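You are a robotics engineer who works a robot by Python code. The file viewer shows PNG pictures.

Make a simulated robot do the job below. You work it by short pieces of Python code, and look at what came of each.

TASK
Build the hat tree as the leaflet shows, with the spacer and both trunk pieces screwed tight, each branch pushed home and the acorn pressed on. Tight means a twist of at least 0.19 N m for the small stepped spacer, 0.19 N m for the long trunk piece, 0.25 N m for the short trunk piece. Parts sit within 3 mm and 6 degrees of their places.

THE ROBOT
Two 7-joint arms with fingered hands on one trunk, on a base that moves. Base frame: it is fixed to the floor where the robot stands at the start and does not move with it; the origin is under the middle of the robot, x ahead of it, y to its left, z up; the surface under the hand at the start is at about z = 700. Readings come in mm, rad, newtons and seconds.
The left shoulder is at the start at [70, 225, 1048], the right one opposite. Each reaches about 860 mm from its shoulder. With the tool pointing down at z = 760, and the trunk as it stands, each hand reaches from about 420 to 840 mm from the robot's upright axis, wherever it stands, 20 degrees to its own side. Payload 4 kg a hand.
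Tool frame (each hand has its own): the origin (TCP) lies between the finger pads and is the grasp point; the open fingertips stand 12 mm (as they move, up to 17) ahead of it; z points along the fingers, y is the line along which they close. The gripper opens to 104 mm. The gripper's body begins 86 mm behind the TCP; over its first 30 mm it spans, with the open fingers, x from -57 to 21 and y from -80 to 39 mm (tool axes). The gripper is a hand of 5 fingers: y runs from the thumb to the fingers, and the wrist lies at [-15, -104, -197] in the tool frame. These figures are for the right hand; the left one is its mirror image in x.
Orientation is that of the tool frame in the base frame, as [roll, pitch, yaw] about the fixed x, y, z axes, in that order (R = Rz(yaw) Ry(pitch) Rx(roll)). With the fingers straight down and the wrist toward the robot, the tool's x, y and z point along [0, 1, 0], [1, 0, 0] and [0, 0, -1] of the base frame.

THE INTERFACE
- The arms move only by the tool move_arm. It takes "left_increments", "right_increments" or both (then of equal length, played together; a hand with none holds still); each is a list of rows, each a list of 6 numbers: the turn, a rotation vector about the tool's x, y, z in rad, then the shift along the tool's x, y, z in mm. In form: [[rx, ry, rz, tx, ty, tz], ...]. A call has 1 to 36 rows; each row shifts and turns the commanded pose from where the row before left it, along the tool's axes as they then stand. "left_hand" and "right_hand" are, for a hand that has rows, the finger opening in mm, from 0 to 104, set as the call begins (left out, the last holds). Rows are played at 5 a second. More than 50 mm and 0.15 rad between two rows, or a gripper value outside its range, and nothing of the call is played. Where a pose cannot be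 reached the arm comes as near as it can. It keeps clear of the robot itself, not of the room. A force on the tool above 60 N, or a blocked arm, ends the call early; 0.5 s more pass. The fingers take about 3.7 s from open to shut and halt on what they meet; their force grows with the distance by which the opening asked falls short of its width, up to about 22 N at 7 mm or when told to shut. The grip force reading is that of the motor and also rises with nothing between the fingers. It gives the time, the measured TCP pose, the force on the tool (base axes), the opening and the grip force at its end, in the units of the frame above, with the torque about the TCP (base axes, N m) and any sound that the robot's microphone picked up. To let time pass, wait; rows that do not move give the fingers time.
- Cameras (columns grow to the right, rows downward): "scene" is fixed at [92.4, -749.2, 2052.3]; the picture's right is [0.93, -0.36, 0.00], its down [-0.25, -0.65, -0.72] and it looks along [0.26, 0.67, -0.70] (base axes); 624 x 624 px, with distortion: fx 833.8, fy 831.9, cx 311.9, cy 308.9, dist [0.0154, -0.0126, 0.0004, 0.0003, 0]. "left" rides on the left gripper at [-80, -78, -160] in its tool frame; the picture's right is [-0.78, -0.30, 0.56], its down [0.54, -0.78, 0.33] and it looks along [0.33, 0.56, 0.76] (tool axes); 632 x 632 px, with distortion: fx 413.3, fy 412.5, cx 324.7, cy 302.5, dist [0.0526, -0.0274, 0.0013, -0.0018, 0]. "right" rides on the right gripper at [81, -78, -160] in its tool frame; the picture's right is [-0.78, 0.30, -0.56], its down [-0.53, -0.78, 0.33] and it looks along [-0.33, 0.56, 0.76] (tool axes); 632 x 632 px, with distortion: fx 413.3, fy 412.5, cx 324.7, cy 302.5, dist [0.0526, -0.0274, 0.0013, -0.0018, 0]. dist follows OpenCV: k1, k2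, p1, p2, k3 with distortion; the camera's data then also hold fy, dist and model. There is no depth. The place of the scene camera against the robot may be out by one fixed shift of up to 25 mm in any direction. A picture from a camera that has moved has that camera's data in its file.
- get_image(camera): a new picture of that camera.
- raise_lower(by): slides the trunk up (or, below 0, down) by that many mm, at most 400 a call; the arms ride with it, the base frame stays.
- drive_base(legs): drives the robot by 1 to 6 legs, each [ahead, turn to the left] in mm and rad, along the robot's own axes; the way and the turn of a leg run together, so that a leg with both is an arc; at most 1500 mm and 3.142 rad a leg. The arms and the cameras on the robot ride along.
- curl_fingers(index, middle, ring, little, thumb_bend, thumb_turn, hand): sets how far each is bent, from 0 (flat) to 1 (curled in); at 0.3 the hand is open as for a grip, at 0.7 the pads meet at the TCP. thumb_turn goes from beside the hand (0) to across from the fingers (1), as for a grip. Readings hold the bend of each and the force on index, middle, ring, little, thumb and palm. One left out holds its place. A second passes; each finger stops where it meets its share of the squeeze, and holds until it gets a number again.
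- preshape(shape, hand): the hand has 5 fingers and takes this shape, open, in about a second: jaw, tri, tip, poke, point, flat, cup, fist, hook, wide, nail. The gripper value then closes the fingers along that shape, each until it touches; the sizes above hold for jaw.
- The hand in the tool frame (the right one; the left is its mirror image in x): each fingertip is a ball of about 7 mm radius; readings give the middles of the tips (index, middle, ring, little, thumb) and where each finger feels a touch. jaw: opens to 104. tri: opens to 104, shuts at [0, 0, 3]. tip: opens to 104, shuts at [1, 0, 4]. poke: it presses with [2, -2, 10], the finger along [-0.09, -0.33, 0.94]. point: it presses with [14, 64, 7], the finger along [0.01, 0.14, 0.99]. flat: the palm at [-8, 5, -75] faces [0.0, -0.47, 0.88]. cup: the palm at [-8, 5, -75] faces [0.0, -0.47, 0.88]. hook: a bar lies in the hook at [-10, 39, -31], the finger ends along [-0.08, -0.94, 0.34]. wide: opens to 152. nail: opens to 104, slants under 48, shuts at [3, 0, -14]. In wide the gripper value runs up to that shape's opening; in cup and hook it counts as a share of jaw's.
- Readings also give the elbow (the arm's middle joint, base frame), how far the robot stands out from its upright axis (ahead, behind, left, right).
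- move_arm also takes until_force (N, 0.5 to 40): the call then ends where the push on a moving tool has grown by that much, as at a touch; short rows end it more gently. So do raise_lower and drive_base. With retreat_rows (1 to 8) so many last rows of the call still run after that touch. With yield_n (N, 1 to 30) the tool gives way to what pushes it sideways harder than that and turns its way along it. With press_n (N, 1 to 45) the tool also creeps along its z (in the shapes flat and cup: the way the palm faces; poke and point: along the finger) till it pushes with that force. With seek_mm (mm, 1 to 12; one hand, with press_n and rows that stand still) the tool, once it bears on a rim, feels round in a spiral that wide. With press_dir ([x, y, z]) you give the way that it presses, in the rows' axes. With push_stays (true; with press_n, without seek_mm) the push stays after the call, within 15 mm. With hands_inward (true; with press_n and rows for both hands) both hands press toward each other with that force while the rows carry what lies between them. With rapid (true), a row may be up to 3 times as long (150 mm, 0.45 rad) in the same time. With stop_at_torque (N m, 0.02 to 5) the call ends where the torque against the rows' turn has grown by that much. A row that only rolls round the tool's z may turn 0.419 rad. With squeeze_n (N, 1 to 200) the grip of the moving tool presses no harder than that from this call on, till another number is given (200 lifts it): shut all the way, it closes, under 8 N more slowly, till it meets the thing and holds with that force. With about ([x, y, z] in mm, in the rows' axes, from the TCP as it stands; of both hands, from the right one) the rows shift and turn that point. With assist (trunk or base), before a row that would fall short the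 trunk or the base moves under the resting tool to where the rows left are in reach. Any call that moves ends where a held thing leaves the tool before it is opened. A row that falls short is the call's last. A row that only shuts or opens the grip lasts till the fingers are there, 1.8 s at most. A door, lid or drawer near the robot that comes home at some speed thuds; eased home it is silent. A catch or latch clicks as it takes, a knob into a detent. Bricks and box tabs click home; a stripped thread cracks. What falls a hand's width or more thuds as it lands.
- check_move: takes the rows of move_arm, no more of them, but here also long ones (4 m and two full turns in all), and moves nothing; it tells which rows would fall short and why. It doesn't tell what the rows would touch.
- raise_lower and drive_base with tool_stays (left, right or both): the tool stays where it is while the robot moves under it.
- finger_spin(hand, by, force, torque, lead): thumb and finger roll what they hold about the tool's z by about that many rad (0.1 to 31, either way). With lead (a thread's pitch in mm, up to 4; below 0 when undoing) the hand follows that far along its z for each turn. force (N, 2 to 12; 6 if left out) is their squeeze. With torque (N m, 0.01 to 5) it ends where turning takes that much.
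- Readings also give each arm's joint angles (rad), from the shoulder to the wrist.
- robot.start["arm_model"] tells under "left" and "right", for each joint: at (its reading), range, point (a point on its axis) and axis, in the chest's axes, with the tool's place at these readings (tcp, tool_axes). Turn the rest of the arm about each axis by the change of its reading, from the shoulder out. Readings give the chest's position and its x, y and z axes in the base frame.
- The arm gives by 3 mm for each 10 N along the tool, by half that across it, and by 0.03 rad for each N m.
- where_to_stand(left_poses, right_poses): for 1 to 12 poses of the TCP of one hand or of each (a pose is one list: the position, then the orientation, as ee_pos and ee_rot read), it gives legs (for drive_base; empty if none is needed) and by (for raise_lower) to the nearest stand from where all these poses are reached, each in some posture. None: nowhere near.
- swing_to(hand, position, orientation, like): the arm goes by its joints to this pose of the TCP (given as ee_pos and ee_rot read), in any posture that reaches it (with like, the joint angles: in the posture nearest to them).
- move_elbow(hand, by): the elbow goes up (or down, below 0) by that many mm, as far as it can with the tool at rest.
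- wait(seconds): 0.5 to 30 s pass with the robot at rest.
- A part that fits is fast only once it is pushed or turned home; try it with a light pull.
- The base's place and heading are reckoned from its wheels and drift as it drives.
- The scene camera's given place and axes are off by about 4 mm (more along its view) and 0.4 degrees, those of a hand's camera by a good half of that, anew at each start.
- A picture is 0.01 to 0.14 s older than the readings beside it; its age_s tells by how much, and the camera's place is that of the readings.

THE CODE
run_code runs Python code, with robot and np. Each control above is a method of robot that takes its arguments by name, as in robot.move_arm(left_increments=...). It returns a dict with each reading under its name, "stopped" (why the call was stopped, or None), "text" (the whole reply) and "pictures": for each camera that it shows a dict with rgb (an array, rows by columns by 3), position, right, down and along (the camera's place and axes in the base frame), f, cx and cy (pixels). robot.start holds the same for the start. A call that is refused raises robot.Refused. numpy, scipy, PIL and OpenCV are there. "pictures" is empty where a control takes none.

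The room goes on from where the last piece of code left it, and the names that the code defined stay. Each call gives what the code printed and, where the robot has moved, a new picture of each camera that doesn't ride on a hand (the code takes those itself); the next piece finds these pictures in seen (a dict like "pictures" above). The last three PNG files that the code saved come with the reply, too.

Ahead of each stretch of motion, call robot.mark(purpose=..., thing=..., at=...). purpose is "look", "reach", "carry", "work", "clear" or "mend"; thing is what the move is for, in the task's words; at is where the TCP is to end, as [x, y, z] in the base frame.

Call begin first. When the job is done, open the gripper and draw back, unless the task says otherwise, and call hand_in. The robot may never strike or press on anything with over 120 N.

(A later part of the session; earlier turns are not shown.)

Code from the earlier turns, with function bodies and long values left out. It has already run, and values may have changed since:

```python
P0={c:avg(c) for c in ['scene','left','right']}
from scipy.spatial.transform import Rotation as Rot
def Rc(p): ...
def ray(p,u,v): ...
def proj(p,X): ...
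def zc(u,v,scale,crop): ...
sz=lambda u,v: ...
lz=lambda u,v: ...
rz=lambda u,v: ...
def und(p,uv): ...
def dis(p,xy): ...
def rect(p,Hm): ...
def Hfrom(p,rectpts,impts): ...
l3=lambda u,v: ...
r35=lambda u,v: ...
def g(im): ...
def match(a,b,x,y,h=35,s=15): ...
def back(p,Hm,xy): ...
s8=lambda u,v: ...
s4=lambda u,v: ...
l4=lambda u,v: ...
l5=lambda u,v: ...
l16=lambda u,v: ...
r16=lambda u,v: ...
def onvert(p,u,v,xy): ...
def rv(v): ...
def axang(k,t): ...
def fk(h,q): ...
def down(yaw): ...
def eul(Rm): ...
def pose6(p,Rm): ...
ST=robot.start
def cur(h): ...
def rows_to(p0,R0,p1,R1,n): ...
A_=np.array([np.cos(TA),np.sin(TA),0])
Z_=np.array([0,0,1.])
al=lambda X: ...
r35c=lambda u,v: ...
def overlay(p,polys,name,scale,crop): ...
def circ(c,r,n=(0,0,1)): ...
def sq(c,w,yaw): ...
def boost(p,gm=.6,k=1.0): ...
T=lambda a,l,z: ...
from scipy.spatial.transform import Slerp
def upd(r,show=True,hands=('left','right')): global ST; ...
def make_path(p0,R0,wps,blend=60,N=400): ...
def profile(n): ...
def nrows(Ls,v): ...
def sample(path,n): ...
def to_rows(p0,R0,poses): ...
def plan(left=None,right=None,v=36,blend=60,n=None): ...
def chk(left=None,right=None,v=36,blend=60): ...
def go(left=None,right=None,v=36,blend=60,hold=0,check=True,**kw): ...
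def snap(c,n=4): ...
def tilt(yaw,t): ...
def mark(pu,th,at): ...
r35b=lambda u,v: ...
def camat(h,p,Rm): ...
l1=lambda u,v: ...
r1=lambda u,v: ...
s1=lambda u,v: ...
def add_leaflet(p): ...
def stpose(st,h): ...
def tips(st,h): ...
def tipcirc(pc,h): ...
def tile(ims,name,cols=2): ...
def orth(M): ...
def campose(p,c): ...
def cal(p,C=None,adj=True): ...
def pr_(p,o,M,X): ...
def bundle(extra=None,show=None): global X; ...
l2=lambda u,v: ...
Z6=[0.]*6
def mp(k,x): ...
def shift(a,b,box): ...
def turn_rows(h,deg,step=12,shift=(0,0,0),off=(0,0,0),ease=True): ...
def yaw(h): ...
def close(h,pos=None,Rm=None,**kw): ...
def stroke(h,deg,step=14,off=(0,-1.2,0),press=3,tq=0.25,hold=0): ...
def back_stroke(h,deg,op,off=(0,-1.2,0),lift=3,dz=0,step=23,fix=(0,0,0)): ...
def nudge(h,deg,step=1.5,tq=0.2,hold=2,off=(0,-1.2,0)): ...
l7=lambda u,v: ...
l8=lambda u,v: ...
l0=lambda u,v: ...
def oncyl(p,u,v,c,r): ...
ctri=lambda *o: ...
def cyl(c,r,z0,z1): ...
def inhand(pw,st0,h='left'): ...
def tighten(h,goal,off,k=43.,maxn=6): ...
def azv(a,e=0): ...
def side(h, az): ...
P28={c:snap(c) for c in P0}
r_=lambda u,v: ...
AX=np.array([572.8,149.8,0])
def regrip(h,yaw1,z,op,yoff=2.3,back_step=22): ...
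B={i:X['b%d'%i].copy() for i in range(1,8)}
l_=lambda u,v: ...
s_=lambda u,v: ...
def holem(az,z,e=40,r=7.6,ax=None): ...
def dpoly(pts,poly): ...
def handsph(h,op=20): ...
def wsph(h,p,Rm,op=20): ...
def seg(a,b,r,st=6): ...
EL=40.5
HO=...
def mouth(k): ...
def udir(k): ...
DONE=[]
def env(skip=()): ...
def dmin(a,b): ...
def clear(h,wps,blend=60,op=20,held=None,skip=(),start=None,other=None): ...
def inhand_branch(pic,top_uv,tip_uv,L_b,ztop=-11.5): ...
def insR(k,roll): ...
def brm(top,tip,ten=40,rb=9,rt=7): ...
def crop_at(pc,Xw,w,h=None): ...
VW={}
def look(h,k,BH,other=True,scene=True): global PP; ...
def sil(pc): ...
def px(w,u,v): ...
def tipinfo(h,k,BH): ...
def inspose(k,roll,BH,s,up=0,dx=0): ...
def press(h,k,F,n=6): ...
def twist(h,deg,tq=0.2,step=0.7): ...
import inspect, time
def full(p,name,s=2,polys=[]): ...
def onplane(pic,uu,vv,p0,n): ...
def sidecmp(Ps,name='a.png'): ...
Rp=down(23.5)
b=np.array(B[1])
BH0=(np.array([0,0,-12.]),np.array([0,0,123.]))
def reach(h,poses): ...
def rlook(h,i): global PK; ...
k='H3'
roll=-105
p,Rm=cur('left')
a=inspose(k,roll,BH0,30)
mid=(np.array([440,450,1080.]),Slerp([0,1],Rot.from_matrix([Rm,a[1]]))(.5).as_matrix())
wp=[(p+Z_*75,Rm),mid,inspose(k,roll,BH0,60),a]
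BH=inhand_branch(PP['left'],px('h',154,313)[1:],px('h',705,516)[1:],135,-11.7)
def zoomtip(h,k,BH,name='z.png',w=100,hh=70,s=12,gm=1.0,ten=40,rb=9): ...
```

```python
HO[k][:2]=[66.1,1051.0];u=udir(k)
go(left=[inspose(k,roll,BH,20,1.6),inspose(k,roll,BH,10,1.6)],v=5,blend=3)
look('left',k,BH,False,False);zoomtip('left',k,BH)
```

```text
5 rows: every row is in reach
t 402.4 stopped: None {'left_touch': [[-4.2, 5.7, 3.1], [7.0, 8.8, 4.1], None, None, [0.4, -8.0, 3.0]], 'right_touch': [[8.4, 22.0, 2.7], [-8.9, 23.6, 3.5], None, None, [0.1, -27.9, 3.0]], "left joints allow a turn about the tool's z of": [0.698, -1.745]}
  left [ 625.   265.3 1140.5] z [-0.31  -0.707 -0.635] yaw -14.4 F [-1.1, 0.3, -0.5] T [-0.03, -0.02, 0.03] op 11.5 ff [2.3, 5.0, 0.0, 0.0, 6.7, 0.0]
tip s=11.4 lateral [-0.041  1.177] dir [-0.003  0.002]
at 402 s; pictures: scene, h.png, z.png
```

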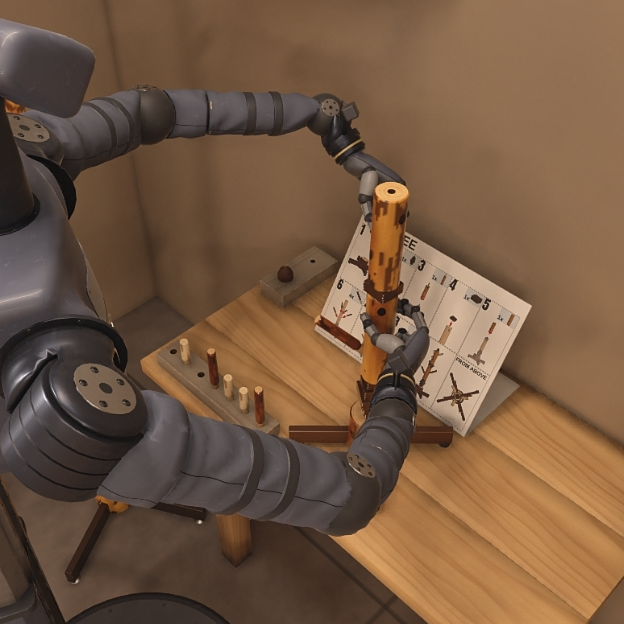

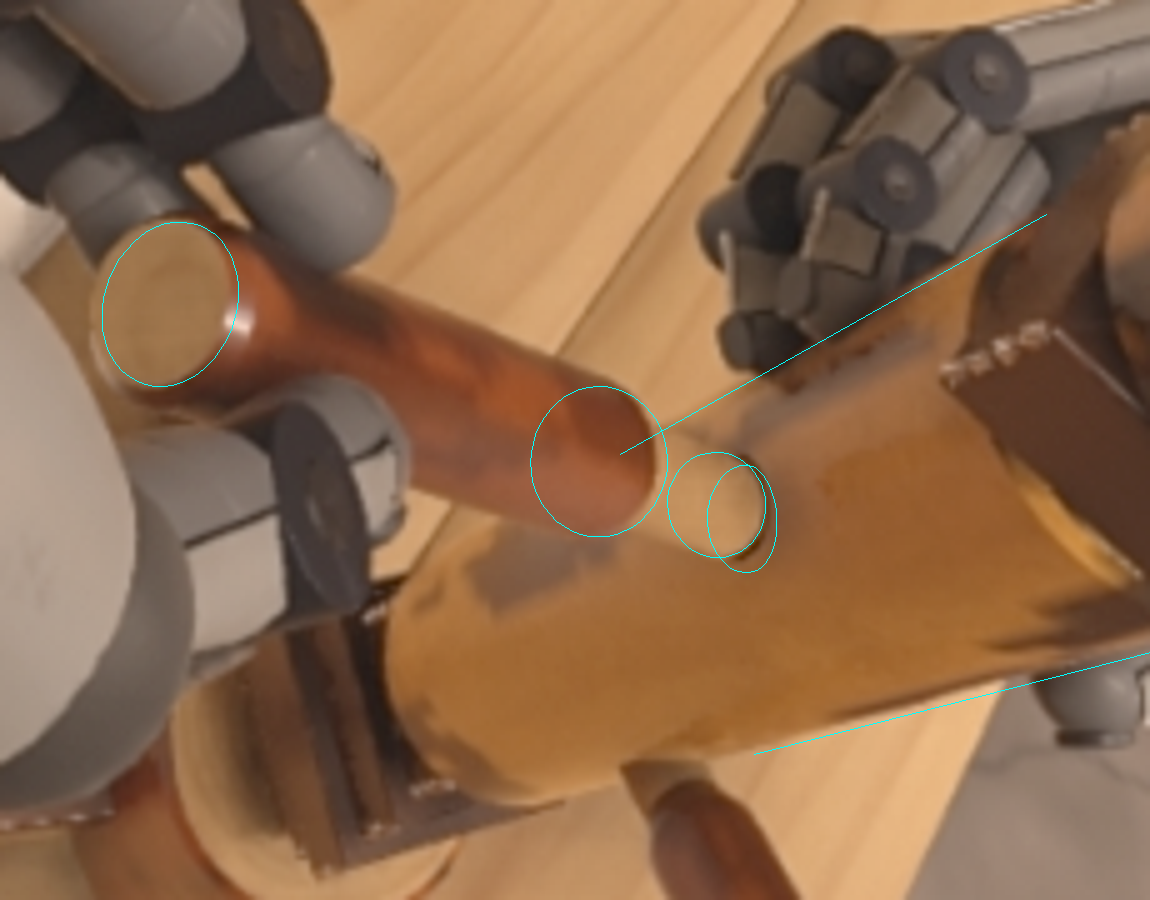

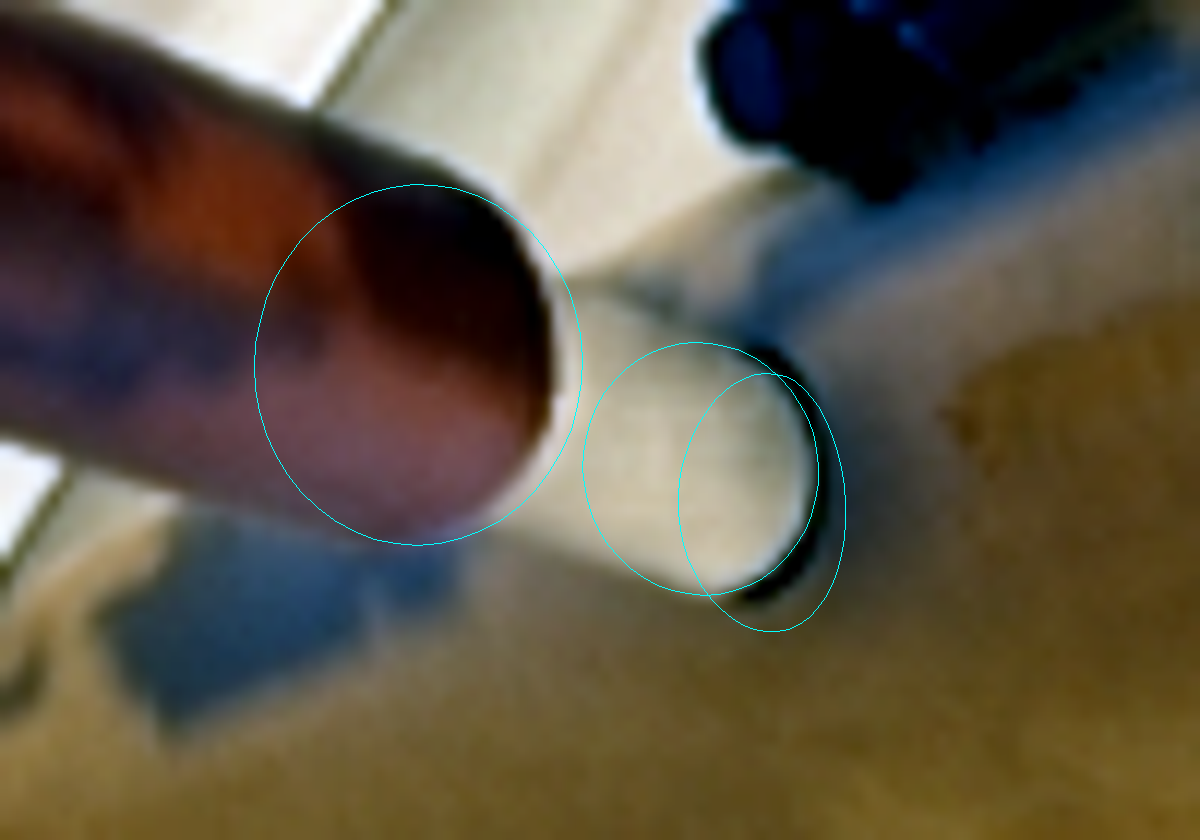

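```python
def hoff(h,X0,du,dv):
    pc=cal(PP[h]);uv=proj(pc,X0);o,d=ray(pc,uv[0]+du,uv[1]+dv);return o+d*np.linalg.norm(X0-o)-X0
def insert(h,k,roll,BH,off,up=1.5,s0=7,F=3,end=-34):
    w=[inspose(k,roll,BH,s0,up),inspose(k,roll,BH,-10,up),inspose(k,roll,BH,end,up*.4)]
    r=go(**{h:[(a+off,b) for a,b in w]},v=3.5,blend=2,until_force=F);tipinfo(h,k,BH);return r
off=hoff('left',mouth(k),-1.3,-2.5);print(off,insR(k,0).T@off)
mark('work','dark branch',inspose(k,roll,BH,-30)[0])
insert('left',k,roll,BH,off)
look('left',k,BH,False,False);zoomtip('left',k,BH)
```

```text
[ 1.87  -0.146 -0.008] [ 1.769 -0.411 -0.47 ]
16 rows: every row is in reach
t 406.1 stopped: stopped in row 16 (left hand): the force on the tool changed by as much as was asked; the commanded pose now lies on the row's line, as far along as the tool got {'left_touch': [[-5.0, 4.4, 3.3], [7.1, 8.7, 4.7], None, None, [0.5, -8.1, 3.3]], 'right_touch': [[7.4, 23.2, 3.3], [-8.0, 23.8, 3.6], None, None, [0.0, -27.7, 3.3]], "left joints allow a turn about the tool's z of": [0.698, -1.92], 'stopped in row 16 (left hand)': "the force on the tool changed by as much as was asked; the commanded pose now lies on the row's line, as far along as the tool got"}
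  left [ 612.4  236.6 1112.1] z [-0.305 -0.712 -0.633] yaw -13.8 F [0.8, 0.4, 0.4] T [0.02, -0.03, 0.02] op 10.5 ff [3.2, 5.9, 0.1, 0.0, 7.9, 0.0]
tip s=-30.9 lateral [0.861 0.296] F(x,y,axial) [ 0.569 -0.144  0.784]
tip s=-30.9 lateral [0.861 0.296] dir [0.003 0.005]
at 406 s; pictures: scene, h.png, z.png
```

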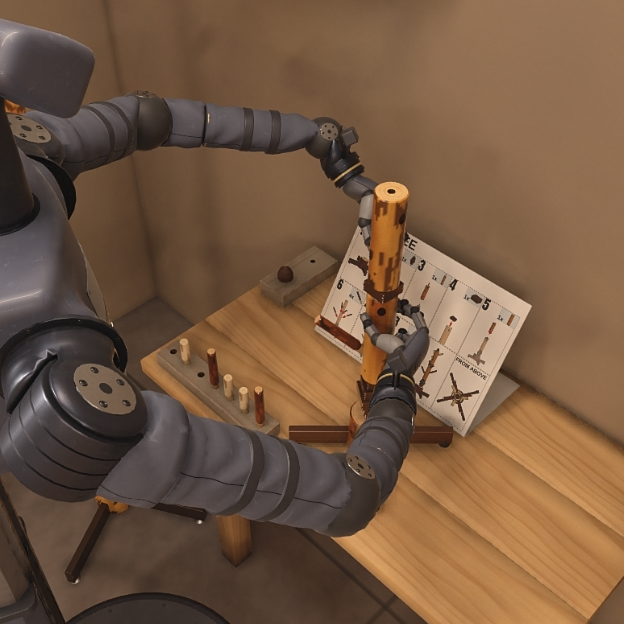

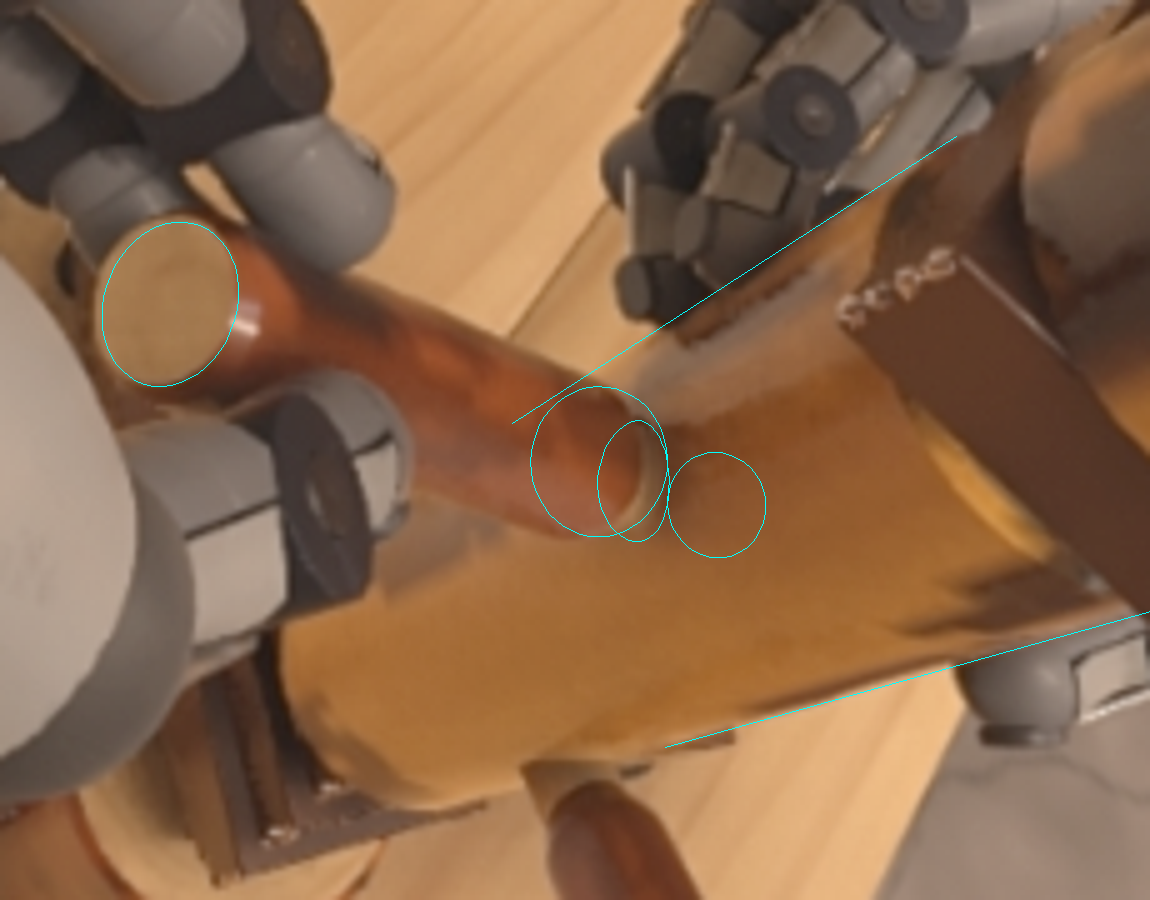

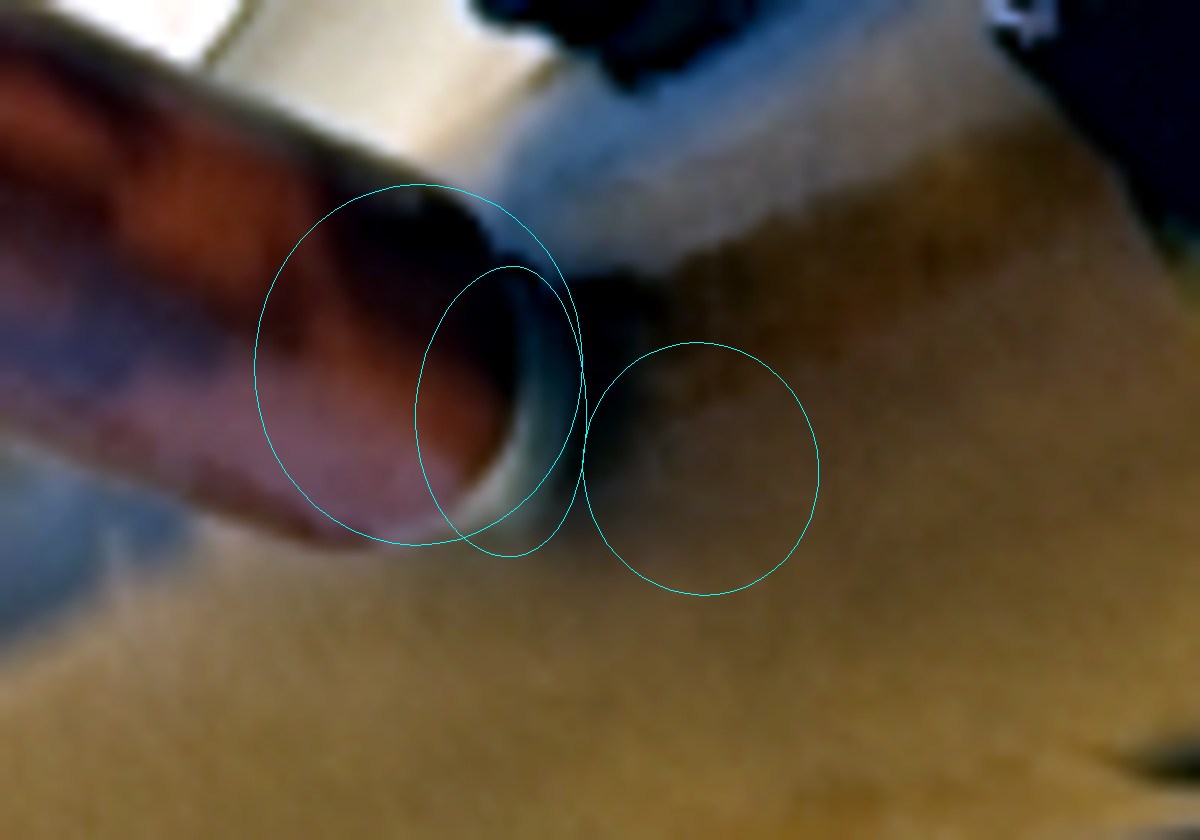

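```python
def axial(h,k,ds,hold=2):
    p,Rm=cur(h);u=udir(k)
    upd(robot.move_arm(**{h+'_increments':to_rows(p,Rm,[(p-u*s,Rm) for s in ds])+[Z6]*hold}),show=False);print(ST['time'],ST['stopped'],ST.get('sound'),end=' ');tipinfo(h,k,BH)
axial('left',k,[2,3.5])
S1_=snap('left')
axial('left',k,[-2.5,-4.5,-5.5],3)
S2_=snap('left')
cr=VW['z'][2]
tile([overlay(boost(cal(P),.75,1.2),[],None,8,cr) for P in (S1_,S2_)],'a.png',2)
```

```text
407.3 None None tip s=-31.4 lateral [0.822 2.287] F(x,y,axial) [0.474 0.039 2.295]
408.6 None None tip s=-26.7 lateral [0.258 1.286] F(x,y,axial) [ 0.267 -0.146  0.218]
at 409 s; pictures: scene, a.png
```

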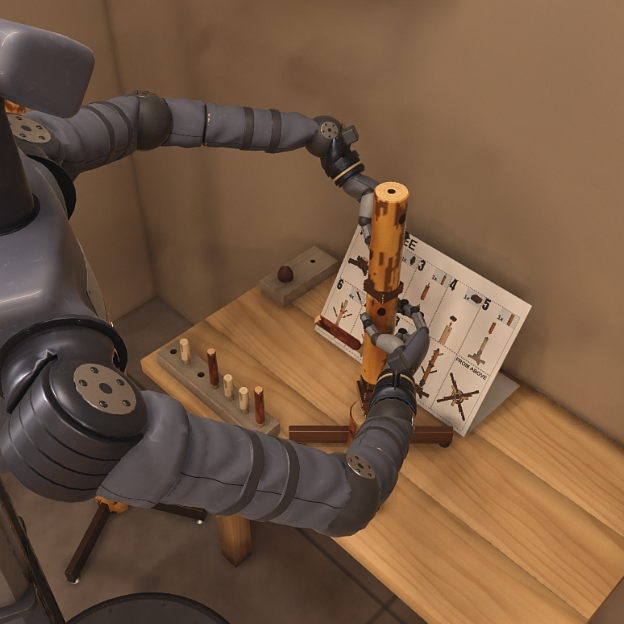

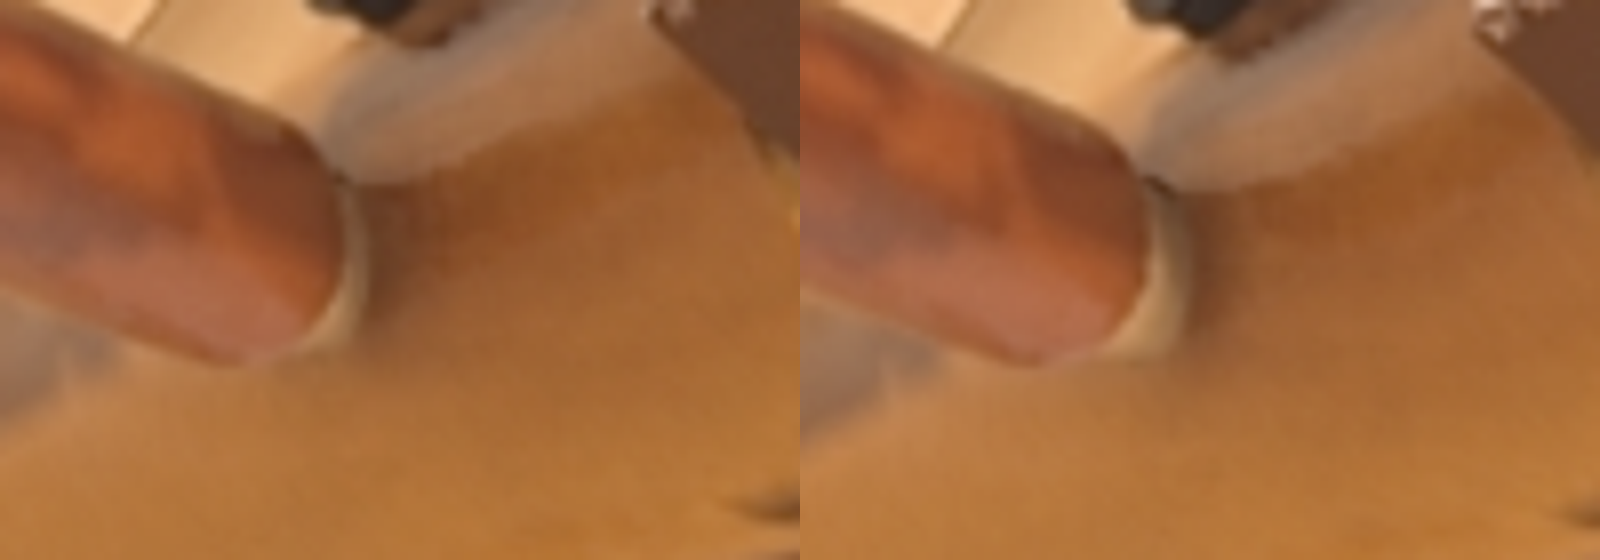

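```python
p,Rm=cur('left')
r=upd(robot.move_arm(left_increments=to_rows(p,Rm,[(p-u*s,Rm) for s in (2.5,5)])+[Z6]*5,press_n=6.5,press_dir=[float(v) for v in -Rm.T@u]),hands=['left']);tipinfo('left',k,BH)
S3_=snap('left')
mark('clear','dark branch',cur('left')[0]+u*40)
r=upd(robot.move_arm(left_increments=[Z6],left_hand=38),hands=['left','right'])
DONE.append('H3')
PS={c:snap(c) for c in P0}
print(shift(P28['scene'],PS['scene'],(376,305,391,319))[0])
tile([overlay(boost(cal(P),.75,1.2),[],None,8,cr) for P in (S1_,S3_,PS['left'])],'a.png',2)
top=mouth(k)+u*106
full(PS['left'],'f.png',2,brm(top,top-u*135)+[holem(*HO['S2'][:2],EL,7.25),holem(*HO['H2'][:2],EL,7.25)])
```

```text
t 410.5 stopped: None {'left_mean force': [1.8, 2.98, 3.25], 'left_touch': [[-4.6, 5.7, 3.0], [7.2, 9.1, 3.6], None, None, [0.7, -7.9, 3.0]], 'right_mean force': [-0.64, -1.39, 0.86], 'right_touch': [[8.3, 21.7, 3.8], [-8.0, 22.6, 3.6], None, None, [0.2, -28.1, 2.8]], "left joints allow a turn about the tool's z of": [0.698, -1.92]}
  left [ 609.9  232.2 1108.6] z [-0.3   -0.713 -0.634] yaw -13.4 F [2.5, 4.5, 3.9] T [0.0, -0.02, 0.04] op 11.2 ff [6.0, 8.1, 0.0, 0.1, 10.0, 0.1]
tip s=-37.0 lateral [0.894 0.742] F(x,y,axial) [0.438 0.228 4.737]
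t 413.1 stopped: None {'left_mean force': [0.09, 0.49, 0.34], 'right_mean force': [-0.16, -0.3, 0.57], 'right_touch': [[7.3, 22.8, 3.9], [-7.8, 23.3, 3.4], None, None, [0.0, -27.4, 2.6]], "left joints allow a turn about the tool's z of": [0.698, -1.92]}
  left [ 610.3  232.4 1109. ] z [-0.302 -0.712 -0.634] yaw -13.5 F [-0.2, 0.3, 0.0] T [0.03, 0.06, -0.03] op 38.2 ff [0.0, 0.0, 0.0, 0.0, 0.0, 0.0]
  right [ 576.1  148.6 1064.9] z [-0.109  0.994 -0.001] yaw 6.2 F [0.2, -0.4, -0.4] T [0.01, 0.04, -0.04] op 39.1 ff [10.7, 10.8, 0.0, 0.0, 21.8, 0.0]
[-1.258  0.056]
at 413 s; pictures: scene, a.png, f.png
```

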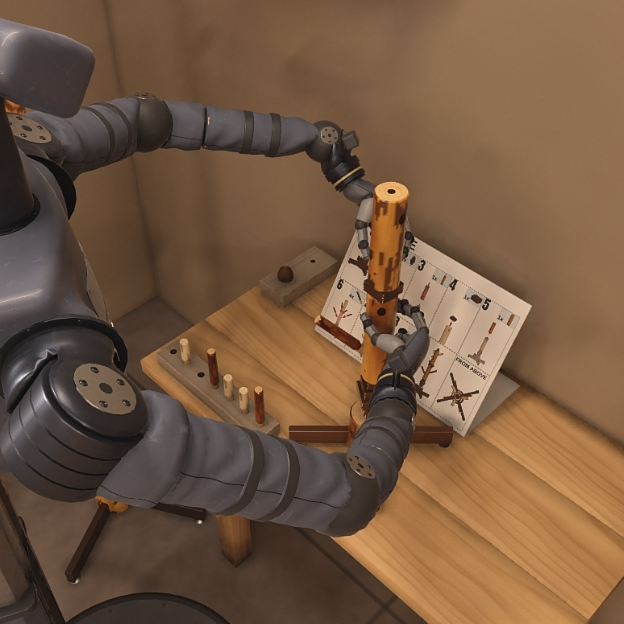

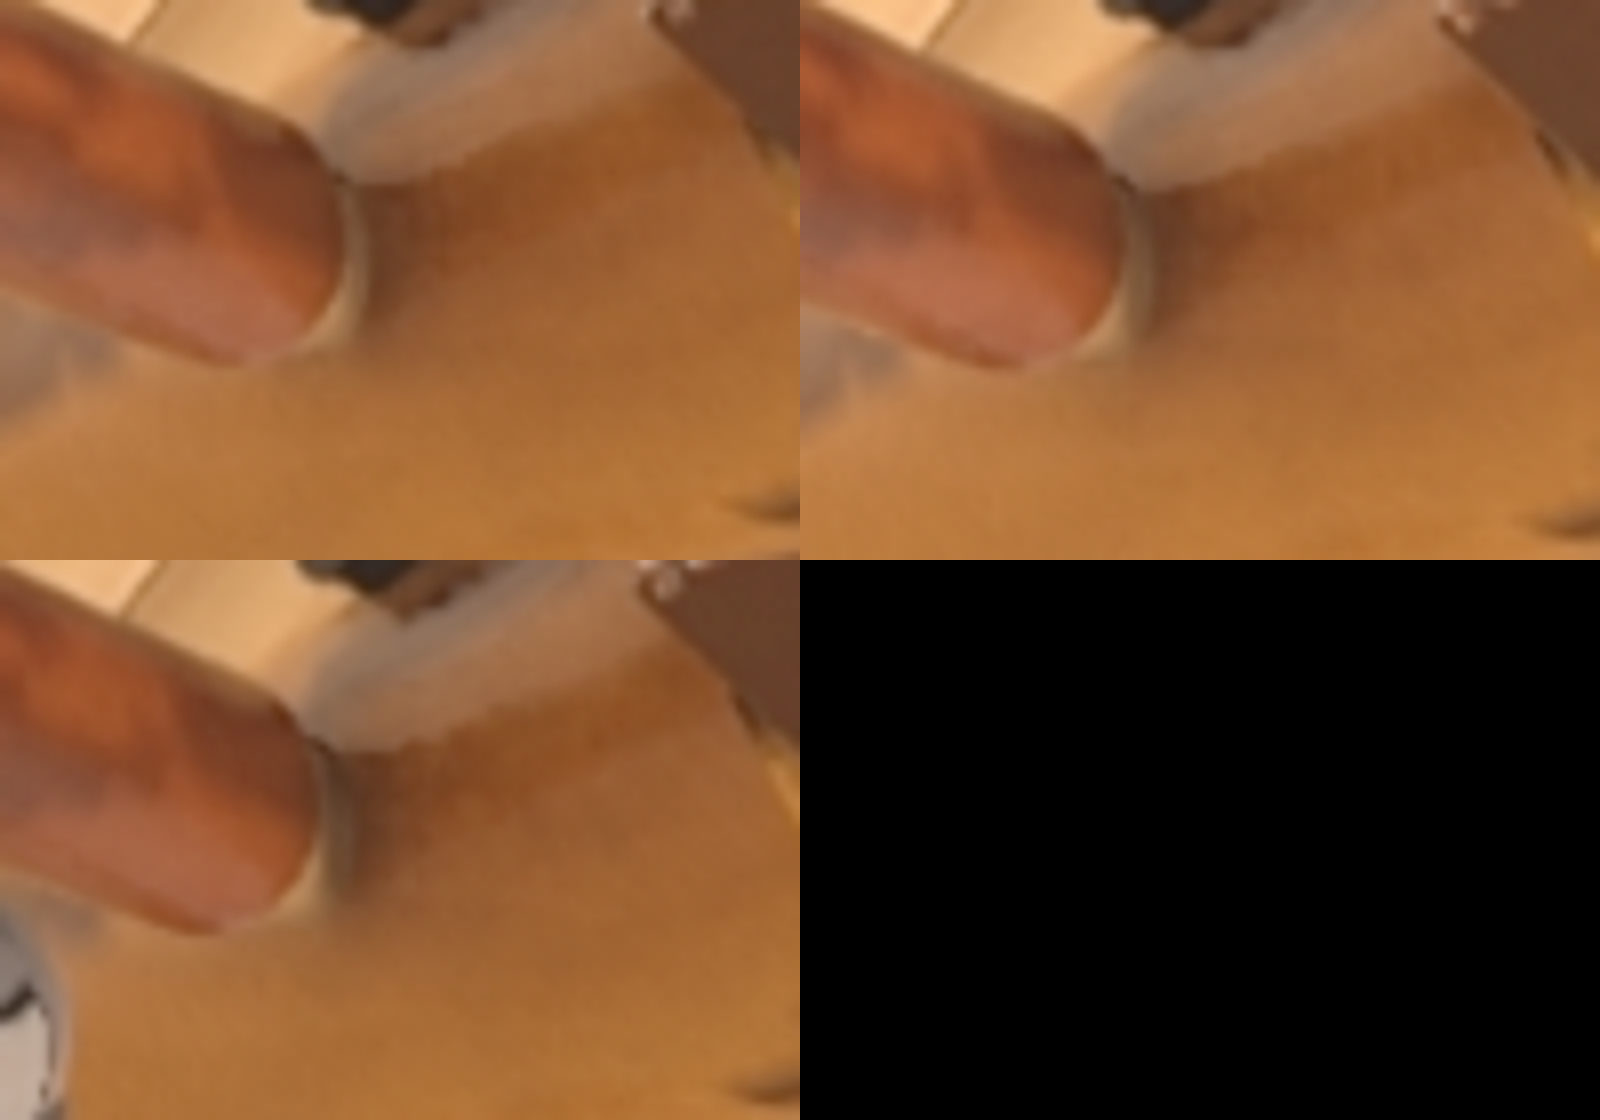

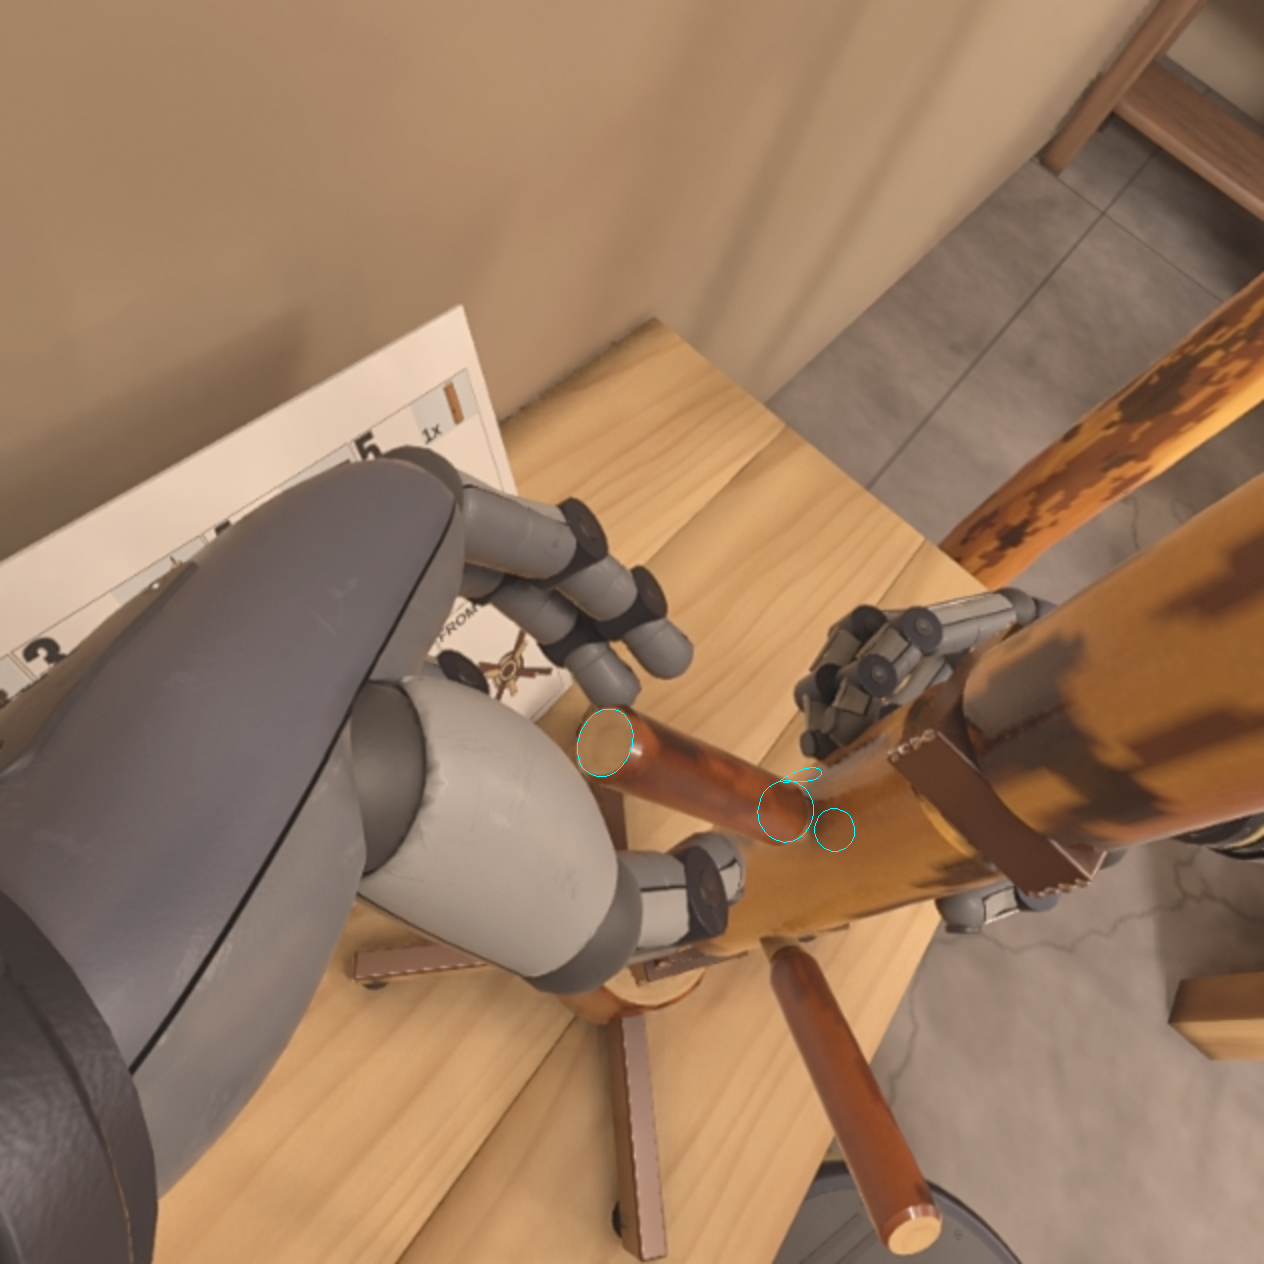

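```python
AM=robot.start['arm_model']
RNG=np.array(AM['left']['range'])
def ik(h,p,Rm,q0,mg=0.15,it=60):
    q=np.array(q0,float);lo=RNG[:,0]+mg;hi=RNG[:,1]-mg;lo=lo.copy();lo[3]=0.7
    for _ in range(it):
        t,Rq,pts,axs=fk(h,q);e=np.r_[(p-t)/300,Rot.from_matrix(Rm@Rq.T).as_rotvec()]
        if np.linalg.norm(e)<2e-3: return q
        J=np.r_[np.cross(axs,t-pts).T/300,axs.T];w=np.ones(7)
        for _ in range(2):
            Jw=J*w;dq=Jw.T@np.linalg.solve(Jw@Jw.T+.003*np.eye(6),e)
            w=w*~(((q<=lo)&(dq<0))|((q>=hi)&(dq>0)))
        q=np.clip(q+dq*min(1,.5/np.abs(dq).max()),lo,hi)
    return None
rs=np.random.RandomState(0);SEEDS=[RNG[:,0]+(RNG[:,1]-RNG[:,0])*(.15+.7*rs.rand(7)) for _ in range(3)]
def feas(h,pose,st):
    x,y,th,cz=st;Q=rv([0,0,-np.radians(th)]);p=Q@(pose[0]-[x,y,cz]);Rm=Q@pose[1]
    w=p+Rm@[15 if h=='left' else -15,-104,-197]
    if np.linalg.norm(w-[70,225 if h=='left' else -225,0])>625: return None
    for q0 in [ST[h+'_joint angles'],[.81,.9,-1.9,1.8,-1.1,-1.2,2.4],AM[h]['at']]+SEEDS[:1]:
        q=ik(h,p,Rm,q0)
        if q is not None: return q
BL0=(np.array([0,0,-12.]),np.array([0,0,83.]))
t0=time.time()
for st in [(92,40,23.5),(120,0,20),(130,-20,10),(130,0,0),(100,50,12)]:
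    print('stand',st,'a=%.0f'%(np.array([*st[:2],0])@A_))
    for h,kk,bh in (('right','H2',BH0),('right','H4',BH0),('right','S3',BL0),('left','S1',BL0),('left','S2',BL0)):
        for cz in (1438,1340):
            ok=[ro for ro in range(-180,180,30) if feas(h,inspose(kk,ro,bh,35),(*st,cz)) is not None and feas(h,inspose(kk,ro,bh,-35),(*st,cz)) is not None]
            print('  ',h,kk,cz,ok)
print(time.time()-t0)
```

```text
stand (92, 40, 23.5) a=100
   right H2 1438 [-180, 90, 120, 150]
   right H2 1340 [-180, -150, 90, 120, 150]
   right H4 1438 [-120, -90, -60, -30]
   right H4 1340 [-120, -90]
   right S3 1438 [-180, -150, -120, -90, -60, 0, 30, 60, 90, 120, 150]
   right S3 1340 [-180, -150, -120, -60, 0, 30, 60, 90, 120, 150]
   left S1 1438 [-120, -90, 120, 150]
code113:11: RuntimeWarning: divide by zero encountered in scalar divide
  q=np.clip(q+dq*min(1,.5/np.abs(dq).max()),lo,hi)
   left S1 1340 [-90, 120, 150]
   left S2 1438 [-150, -120]
   left S2 1340 [-120]
stand (120, 0, 20) a=110
   right H2 1438 [-180, 90, 120, 150]
   right H2 1340 [-180, -150, 90, 120, 150]
   right H4 1438 [-120, -90, -60]
   right H4 1340 []
   right S3 1438 [-180, -150, -120, -90, -60, 0, 30, 60, 90, 120, 150]
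   right S3 1340 [-180, -150, -120, -90, -60, 0, 30, 60, 90, 120, 150]
   left S1 1438 []
   left S1 1340 [150]
   left S2 1438 [-180, -150, -120, -90]
   left S2 1340 [-180, -150, -120, -90]
stand (130, -20, 10) a=111
   right H2 1438 [150]
   right H2 1340 [-180, 90, 120, 150]
   right H4 1438 [-180, -150, -120, -90, -60, -30]
   right H4 1340 [-180, -150, -120, -90, -60]
   right S3 1438 [-180, -150, -120, -90, -30, 0, 30, 60, 90, 120, 150]
   right S3 1340 [-180, -150, -120, -90, -60, -30, 0, 30, 60, 90, 120, 150]
   left S1 1438 []
   left S1 1340 []
   left S2 1438 [-180, -150, -120, -90, -60, 150]
   left S2 1340 [-180, -150, -120, -90, -60]
stand (130, 0, 0) a=119
   right H2 1438 []
   right H2 1340 [150]
   right H4 1438 [-180, -150, -120, -90, -60, -30, 0, 150]
   right H4 1340 [-180, -150, -120, -90, -60, -30, 150]
   right S3 1438 [-180, -150, -120, -90, -30, 0, 30, 60, 90, 120, 150]
   right S3 1340 [-180, -150, -60, -30, 0, 30, 60, 90, 120, 150]
   left S1 1438 []
   left S1 1340 []
   left S2 1438 [-180, -150, -120, -90, -60, -30, 150]
   left S2 1340 [-180, -150, -120, -90, -60, -30]
stand (100, 50, 12) a=112
   right H2 1438 [-180, 120, 150]
   right H2 1340 [-180, 150]
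   right H4 1438 [-150, -120, -90, -60, -30, 0]
   right H4 1340 [-150, -120, -90, -60]
   right S3 1438 [-180, -150, -120, -90, 0, 30, 60, 90, 120, 150]
   right S3 1340 [-180, -150, -30, 0, 30, 60, 90, 120, 150]
   left S1 1438 []
   left S1 1340 [150]
   left S2 1438 [-180, -150, -120, -90, -60]
   left S2 1340 [-180, -150, -120, -90, -60]
16.90389585494995
at 413 s; pictures: none, as the robot has not moved
```

```python
np.seterr(all='ignore')
ACN=np.array([570,622,757.])
def survey(st,czs=(1438,1340)):
    print('stand',st,'a=%.0f'%(np.array([*st[:2],0])@A_))
    for h,kk,bh in (('right','H2',BH0),('right','H4',BH0),('left','H4',BH0),('right','S3',BL0),('left','S1',BL0),('right','S1',BL0),('left','S2',BL0)):
        print('  ',h,kk,{cz:[ro for ro in range(-180,180,30) if feas(h,inspose(kk,ro,bh,30),(*st,cz)) is not None and feas(h,inspose(kk,ro,bh,-35),(*st,cz)) is not None] for cz in czs})
    for h in ('left','right'):
        print('  ',h,'picks',{i:max([cz for cz in (1438,1400,1360,1320,1280,1240) if feas(h,(B[i]-Z_*12,down(23.5)),(*st,cz)) is not None] or [0]) for i in (2,4,5,6,7)})
    print('   acorn pick',[cz for cz in (1360,1320,1280,1240,1200,1150) if feas('left',(ACN,down(35)),(*st,cz)) is not None],'place',{cz:[y for y in (-90,-60,-30,0,30) if feas('left',(AX+Z_*1335,down(y)),(*st,cz)) is not None] for cz in (1438,1300)})
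for st in [(0,0,0),(60,10,25),(70,0,30),(40,20,32)]: survey(st)
```

```text
stand (0, 0, 0) a=0
   right H2 {1438: [], 1340: []}
   right H4 {1438: [-180, -150, -120, -90, -60, -30, 0, 30, 60, 90, 120, 150], 1340: [-180, -150, -120, -90, -60, -30, 0, 30, 60, 90, 120, 150]}
   left H4 {1438: [-180, -150, 60, 90, 120, 150], 1340: [-180, -150, 60, 90, 120, 150]}
   right S3 {1438: [-180, 30, 60, 90, 120, 150], 1340: [30, 60, 90, 120, 150]}
   left S1 {1438: [-180, -120, 120, 150], 1340: [-180, 90, 120, 150]}
   right S1 {1438: [-150, -120, -90, -60, -30], 1340: [-150, -120, -90, -60, -30]}
   left S2 {1438: [-150, -120], 1340: []}
   left picks {2: 1438, 4: 1438, 5: 1438, 6: 1438, 7: 1438}
   right picks {2: 0, 4: 0, 5: 0, 6: 0, 7: 0}
   acorn pick [1240, 1200, 1150] place {1438: [-90, -60, -30, 0, 30], 1300: [-90, -60, -30, 0, 30]}
stand (60, 10, 25) a=59
   right H2 {1438: [-180, 120, 150], 1340: [-180, 90, 150]}
   right H4 {1438: [-150, -120, -90, -60, -30, 0], 1340: [-150, -120, -90, -60]}
   left H4 {1438: [], 1340: []}
   right S3 {1438: [-180, -150, -120, -90, -60, 0, 30, 60, 90, 120, 150], 1340: [-180, -150, -120, -60, 0, 30, 60, 90, 120, 150]}
   left S1 {1438: [-180, -120, -90, -60, 60, 90, 120, 150], 1340: [-120, -90, 90, 120, 150]}
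   right S1 {1438: [-180, -150, -120, -30, 0, 120], 1340: [-180, -150, -120, -30, 120]}
   left S2 {1438: [], 1340: []}
   left picks {2: 1438, 4: 1438, 5: 1438, 6: 1438, 7: 1438}
   right picks {2: 0, 4: 0, 5: 1360, 6: 1438, 7: 1438}
   acorn pick [1200, 1150] place {1438: [-90, -60, -30, 0, 30], 1300: [-90, -60, -30, 0, 30]}
stand (70, 0, 30) a=64
   right H2 {1438: [-180, 90, 120, 150], 1340: [-180, -150, 90, 120, 150]}
   right H4 {1438: [-120, -90, -60, -30], 1340: [-120, -90]}
   left H4 {1438: [], 1340: []}
   right S3 {1438: [-180, -150, -120, -90, -60, -30, 30, 60, 90, 120, 150], 1340: [-180, -150, -120, -90, -60, -30, 0, 30, 60, 90, 120, 150]}
   left S1 {1438: [-180, -150, -120, -90, -60, 60, 90, 120, 150], 1340: [-120, -90, 60, 90, 120, 150]}
   right S1 {1438: [-180, -150, -30, 0, 120], 1340: [-180, -150, -120, -30, 120, 150]}
   left S2 {1438: [], 1340: []}
   left picks {2: 1438, 4: 1438, 5: 1438, 6: 1438, 7: 1438}
   right picks {2: 0, 4: 0, 5: 1360, 6: 1438, 7: 1438}
   acorn pick [1150] place {1438: [-90, -60, -30, 0, 30], 1300: [-90, -60, -30, 0, 30]}
stand (40, 20, 32) a=45
   right H2 {1438: [-180, 120, 150], 1340: [-180, 90, 150]}
   right H4 {1438: [-150, -120, -90, -60, -30, 0], 1340: [-150, -120, -90, -60]}
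   left H4 {1438: [], 1340: []}
   right S3 {1438: [-180, -150, -120, -90, -60, -30, 0, 30, 60, 90, 120, 150], 1340: [-180, -150, -60, -30, 0, 30, 60, 90, 120, 150]}
   left S1 {1438: [-180, -150, -120, -90, -60, -30, 0, 30, 60, 90, 120, 150], 1340: [-120, -90, -30, 30, 60, 90, 120, 150]}
   right S1 {1438: [-180, -150, -30, 0, 90, 120, 150], 1340: [-180, -150, -120, 0, 90, 120, 150]}
   left S2 {1438: [], 1340: []}
   left picks {2: 1438, 4: 1438, 5: 1438, 6: 1438, 7: 1438}
   right picks {2: 0, 4: 1400, 5: 1438, 6: 1438, 7: 1438}
   acorn pick [] place {1438: [-90, -60, -30, 0, 30], 1300: [-60, -30, 0, 30]}
at 413 s; pictures: none, as the robot has not moved
```

```python
def emu(h,poses,st):
    x,y,th,cz=st;Q=rv([0,0,-np.radians(th)]);c=np.array(ST['chest position']);C=np.array(ST['chest axes']).T
    t=reach(h,[(c+C@Q@(p-[x,y,cz]),C@Q@R_) for p,R_ in poses]);return 'OK' if 'every row' in t else t[:150]
for st in [(95,33,22,1438),(85,35,19,1438)]:
    print(st)
    for h,i,kk,bh,ros in (('right',7,'H2',BH0,(105,125,145)),('right',4,'H4',BH0,(-30,-60,-90)),('right',6,'S3',BL0,(0,40,80)),('left',5,'S1',BL0,(-60,-90,-110,120)),('left',2,'S2',BL0,(-100,-120,-140))):
        for ro in ros:
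            print('  ',h,kk,ro,emu(h,[(B[i]+Z_*100,down(23.5)),inspose(kk,ro,bh,30),inspose(kk,ro,bh,-35)],st))
    for i in (4,6,7):
        for yw in (23.5,60,90):
            print('   pick right',i,yw,[emu('right',[(B[i]+Z_*100,down(yw)),(B[i]-Z_*12,down(yw))],(*st[:3],cz))[:70] for cz in (1438,1370)])
st=(0,0,0,1438)
for ro in (60,90,120,150): print('now left H4',ro,emu('left',[(B[4]+Z_*100,down(23.5)),inspose('H4',ro,BH0,30),inspose('H4',ro,BH0,-35)],st))
```

```text
(95, 33, 22, 1438)
   right H2 105 right hand would fall short: row 1, 2, 3 (row 1: joint 3, 7 at its end (1 is at the shoulder); short by 116.0 mm and 0.698 rad; another posture of the
   right H2 125 right hand would fall short: row 1, 2 (row 1: joint 3, 7 at its end (1 is at the shoulder); short by 116.0 mm and 0.698 rad; another posture of the ar
   right H2 145 right hand would fall short: row 1, 2, 3 (row 1: joint 3, 7 at its end (1 is at the shoulder); short by 116.0 mm and 0.698 rad; another posture of the
   right H4 -30 right hand would fall short: row 1, 2, 3 (row 1: joint 3, 7 at its end (1 is at the shoulder); short by 119.0 mm and 0.681 rad; another posture of the
   right H4 -60 right hand would fall short: row 1, 2, 3 (row 1: joint 3, 7 at its end (1 is at the shoulder); short by 119.0 mm and 0.681 rad; another posture of the
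   right H4 -90 right hand would fall short: row 1, 2, 3 (row 1: joint 3, 7 at its end (1 is at the shoulder); short by 119.0 mm and 0.681 rad; another posture of the
   right S3 0 right hand would fall short: row 1, 2 (row 1: joint 3, 7 at its end (1 is at the shoulder); short by 123.0 mm and 0.698 rad; another posture of the ar
   right S3 40 right hand would fall short: row 1, 2 (row 1: joint 3, 7 at its end (1 is at the shoulder); short by 123.0 mm and 0.698 rad; another posture of the ar
   right S3 80 right hand would fall short: row 1, 2, 3 (row 1: joint 3, 7 at its end (1 is at the shoulder); short by 123.0 mm and 0.698 rad; another posture of the
   left S1 -60 left hand would fall short: row 2 (row 2: the arm would meet the robot's body; short by 66.0 mm and 0.157 rad; another posture of the arm reaches the 
   left S1 -90 left hand would fall short: row 2, 3 (row 2: the arm would meet the robot's body; short by 56.0 mm and 0.175 rad; another posture of the arm reaches t
   left S1 -110 left hand would fall short: row 2, 3 (row 2: the arm would meet the robot's body; short by 97.0 mm and 0.367 rad; the last pose is in reach with the t
   left S1 120 OK
   left S2 -100 OK
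   left S2 -120 OK
   left S2 -140 OK
   pick right 4 23.5 ['right hand would fall short: row 1, 2 (row 1: joint 3, 7 at its end (1', 'right hand would fall short: row 1, 2 (row 1: joint 3, 7 at its end (1']
   pick right 4 60 ['right hand would fall short: row 1, 2 (row 1: joint 5 at its end (1 is', 'OK']
   pick right 4 90 ['OK', 'OK']
   pick right 6 23.5 ['right hand would fall short: row 1, 2 (row 1: joint 3, 7 at its end (1', 'right hand would fall short: row 1, 2 (row 1: joint 3, 7 at its end (1']
   pick right 6 60 ['right hand would fall short: row 1, 2 (row 1: joint 5 at its end (1 is', 'right hand would fall short: row 1, 2 (row 1: joint 5 at its end (1 is']
   pick right 6 90 ['OK', 'OK']
   pick right 7 23.5 ['right hand would fall short: row 1, 2 (row 1: joint 3, 7 at its end (1', 'right hand would fall short: row 1, 2 (row 1: joint 3, 7 at its end (1']
   pick right 7 60 ['right hand would fall short: row 1, 2 (row 1: joint 5 at its end (1 is', 'right hand would fall short: row 2 (row 2: joint 3, 5 at its end (1 is']
   pick right 7 90 ['OK', 'OK']
(85, 35, 19, 1438)
   right H2 105 right hand would fall short: row 1, 2, 3 (row 1: joint 3, 7 at its end (1 is at the shoulder); short by 114.0 mm and 0.698 rad; another posture of the
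   right H2 125 right hand would fall short: row 1, 2 (row 1: joint 3, 7 at its end (1 is at the shoulder); short by 114.0 mm and 0.698 rad; another posture of the ar
   right H2 145 right hand would fall short: row 1, 2 (row 1: joint 3, 7 at its end (1 is at the shoulder); short by 114.0 mm and 0.698 rad; another posture of the ar
   right H4 -30 right hand would fall short: row 1, 2, 3 (row 1: joint 3, 7 at its end (1 is at the shoulder); short by 122.0 mm and 0.698 rad; another posture of the
   right H4 -60 right hand would fall short: row 1, 2, 3 (row 1: joint 3, 7 at its end (1 is at the shoulder); short by 122.0 mm and 0.698 rad; another posture of the
   right H4 -90 right hand would fall short: row 1, 2, 3 (row 1: joint 3, 7 at its end (1 is at the shoulder); short by 122.0 mm and 0.698 rad; another posture of the
   right S3 0 right hand would fall short: row 1, 2 (row 1: joint 3, 7 at its end (1 is at the shoulder); short by 123.0 mm and 0.698 rad; another posture of the ar
   right S3 40 right hand would fall short: row 1, 2 (row 1: joint 3, 7 at its end (1 is at the shoulder); short by 123.0 mm and 0.698 rad; another posture of the ar
   right S3 80 right hand would fall short: row 1, 2, 3 (row 1: joint 3, 7 at its end (1 is at the shoulder); short by 123.0 mm and 0.698 rad; another posture of the
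   left S1 -60 OK
   left S1 -90 left hand would fall short: row 2, 3 (row 2: the arm would meet the robot's body; short by 26.0 mm and 0.07 rad; another posture of the arm reaches th
   left S1 -110 left hand would fall short: row 2, 3 (row 2: the arm would meet the robot's body; short by 83.0 mm and 0.314 rad; the last pose is in reach with the t
   left S1 120 OK
   left S2 -100 OK
   left S2 -120 OK
   left S2 -140 OK
   pick right 4 23.5 ['right hand would fall short: row 1, 2 (row 1: joint 3, 7 at its end (1', 'right hand would fall short: row 1, 2 (row 1: the arm would meet the r']
   pick right 4 60 ['right hand would fall short: row 1, 2 (row 1: joint 5 at its end (1 is', 'right hand would fall short: row 2 (row 2: the arm would meet the robo']
   pick right 4 90 ['right hand would fall short: row 2 (row 2: the arm would meet the robo', 'OK']
   pick right 6 23.5 ['right hand would fall short: row 1, 2 (row 1: joint 3, 7 at its end (1', 'right hand would fall short: row 1, 2 (row 1: joint 3, 7 at its end (1']
   pick right 6 60 ['right hand would fall short: row 1, 2 (row 1: joint 5 at its end (1 is', 'right hand would fall short: row 1, 2 (row 1: joint 5 at its end (1 is']
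   pick right 6 90 ['OK', 'OK']
   pick right 7 23.5 ['right hand would fall short: row 1, 2 (row 1: joint 3, 7 at its end (1', 'right hand would fall short: row 1, 2 (row 1: joint 3, 7 at its end (1']
   pick right 7 60 ['right hand would fall short: row 1, 2 (row 1: joint 5 at its end (1 is', 'right hand would fall short: row 2 (row 2: joint 3, 5 at its end (1 is']
   pick right 7 90 ['OK', 'OK']
now left H4 60 OK
now left H4 90 OK
now left H4 120 OK
now left H4 150 OK
at 413 s; pictures: scene
```

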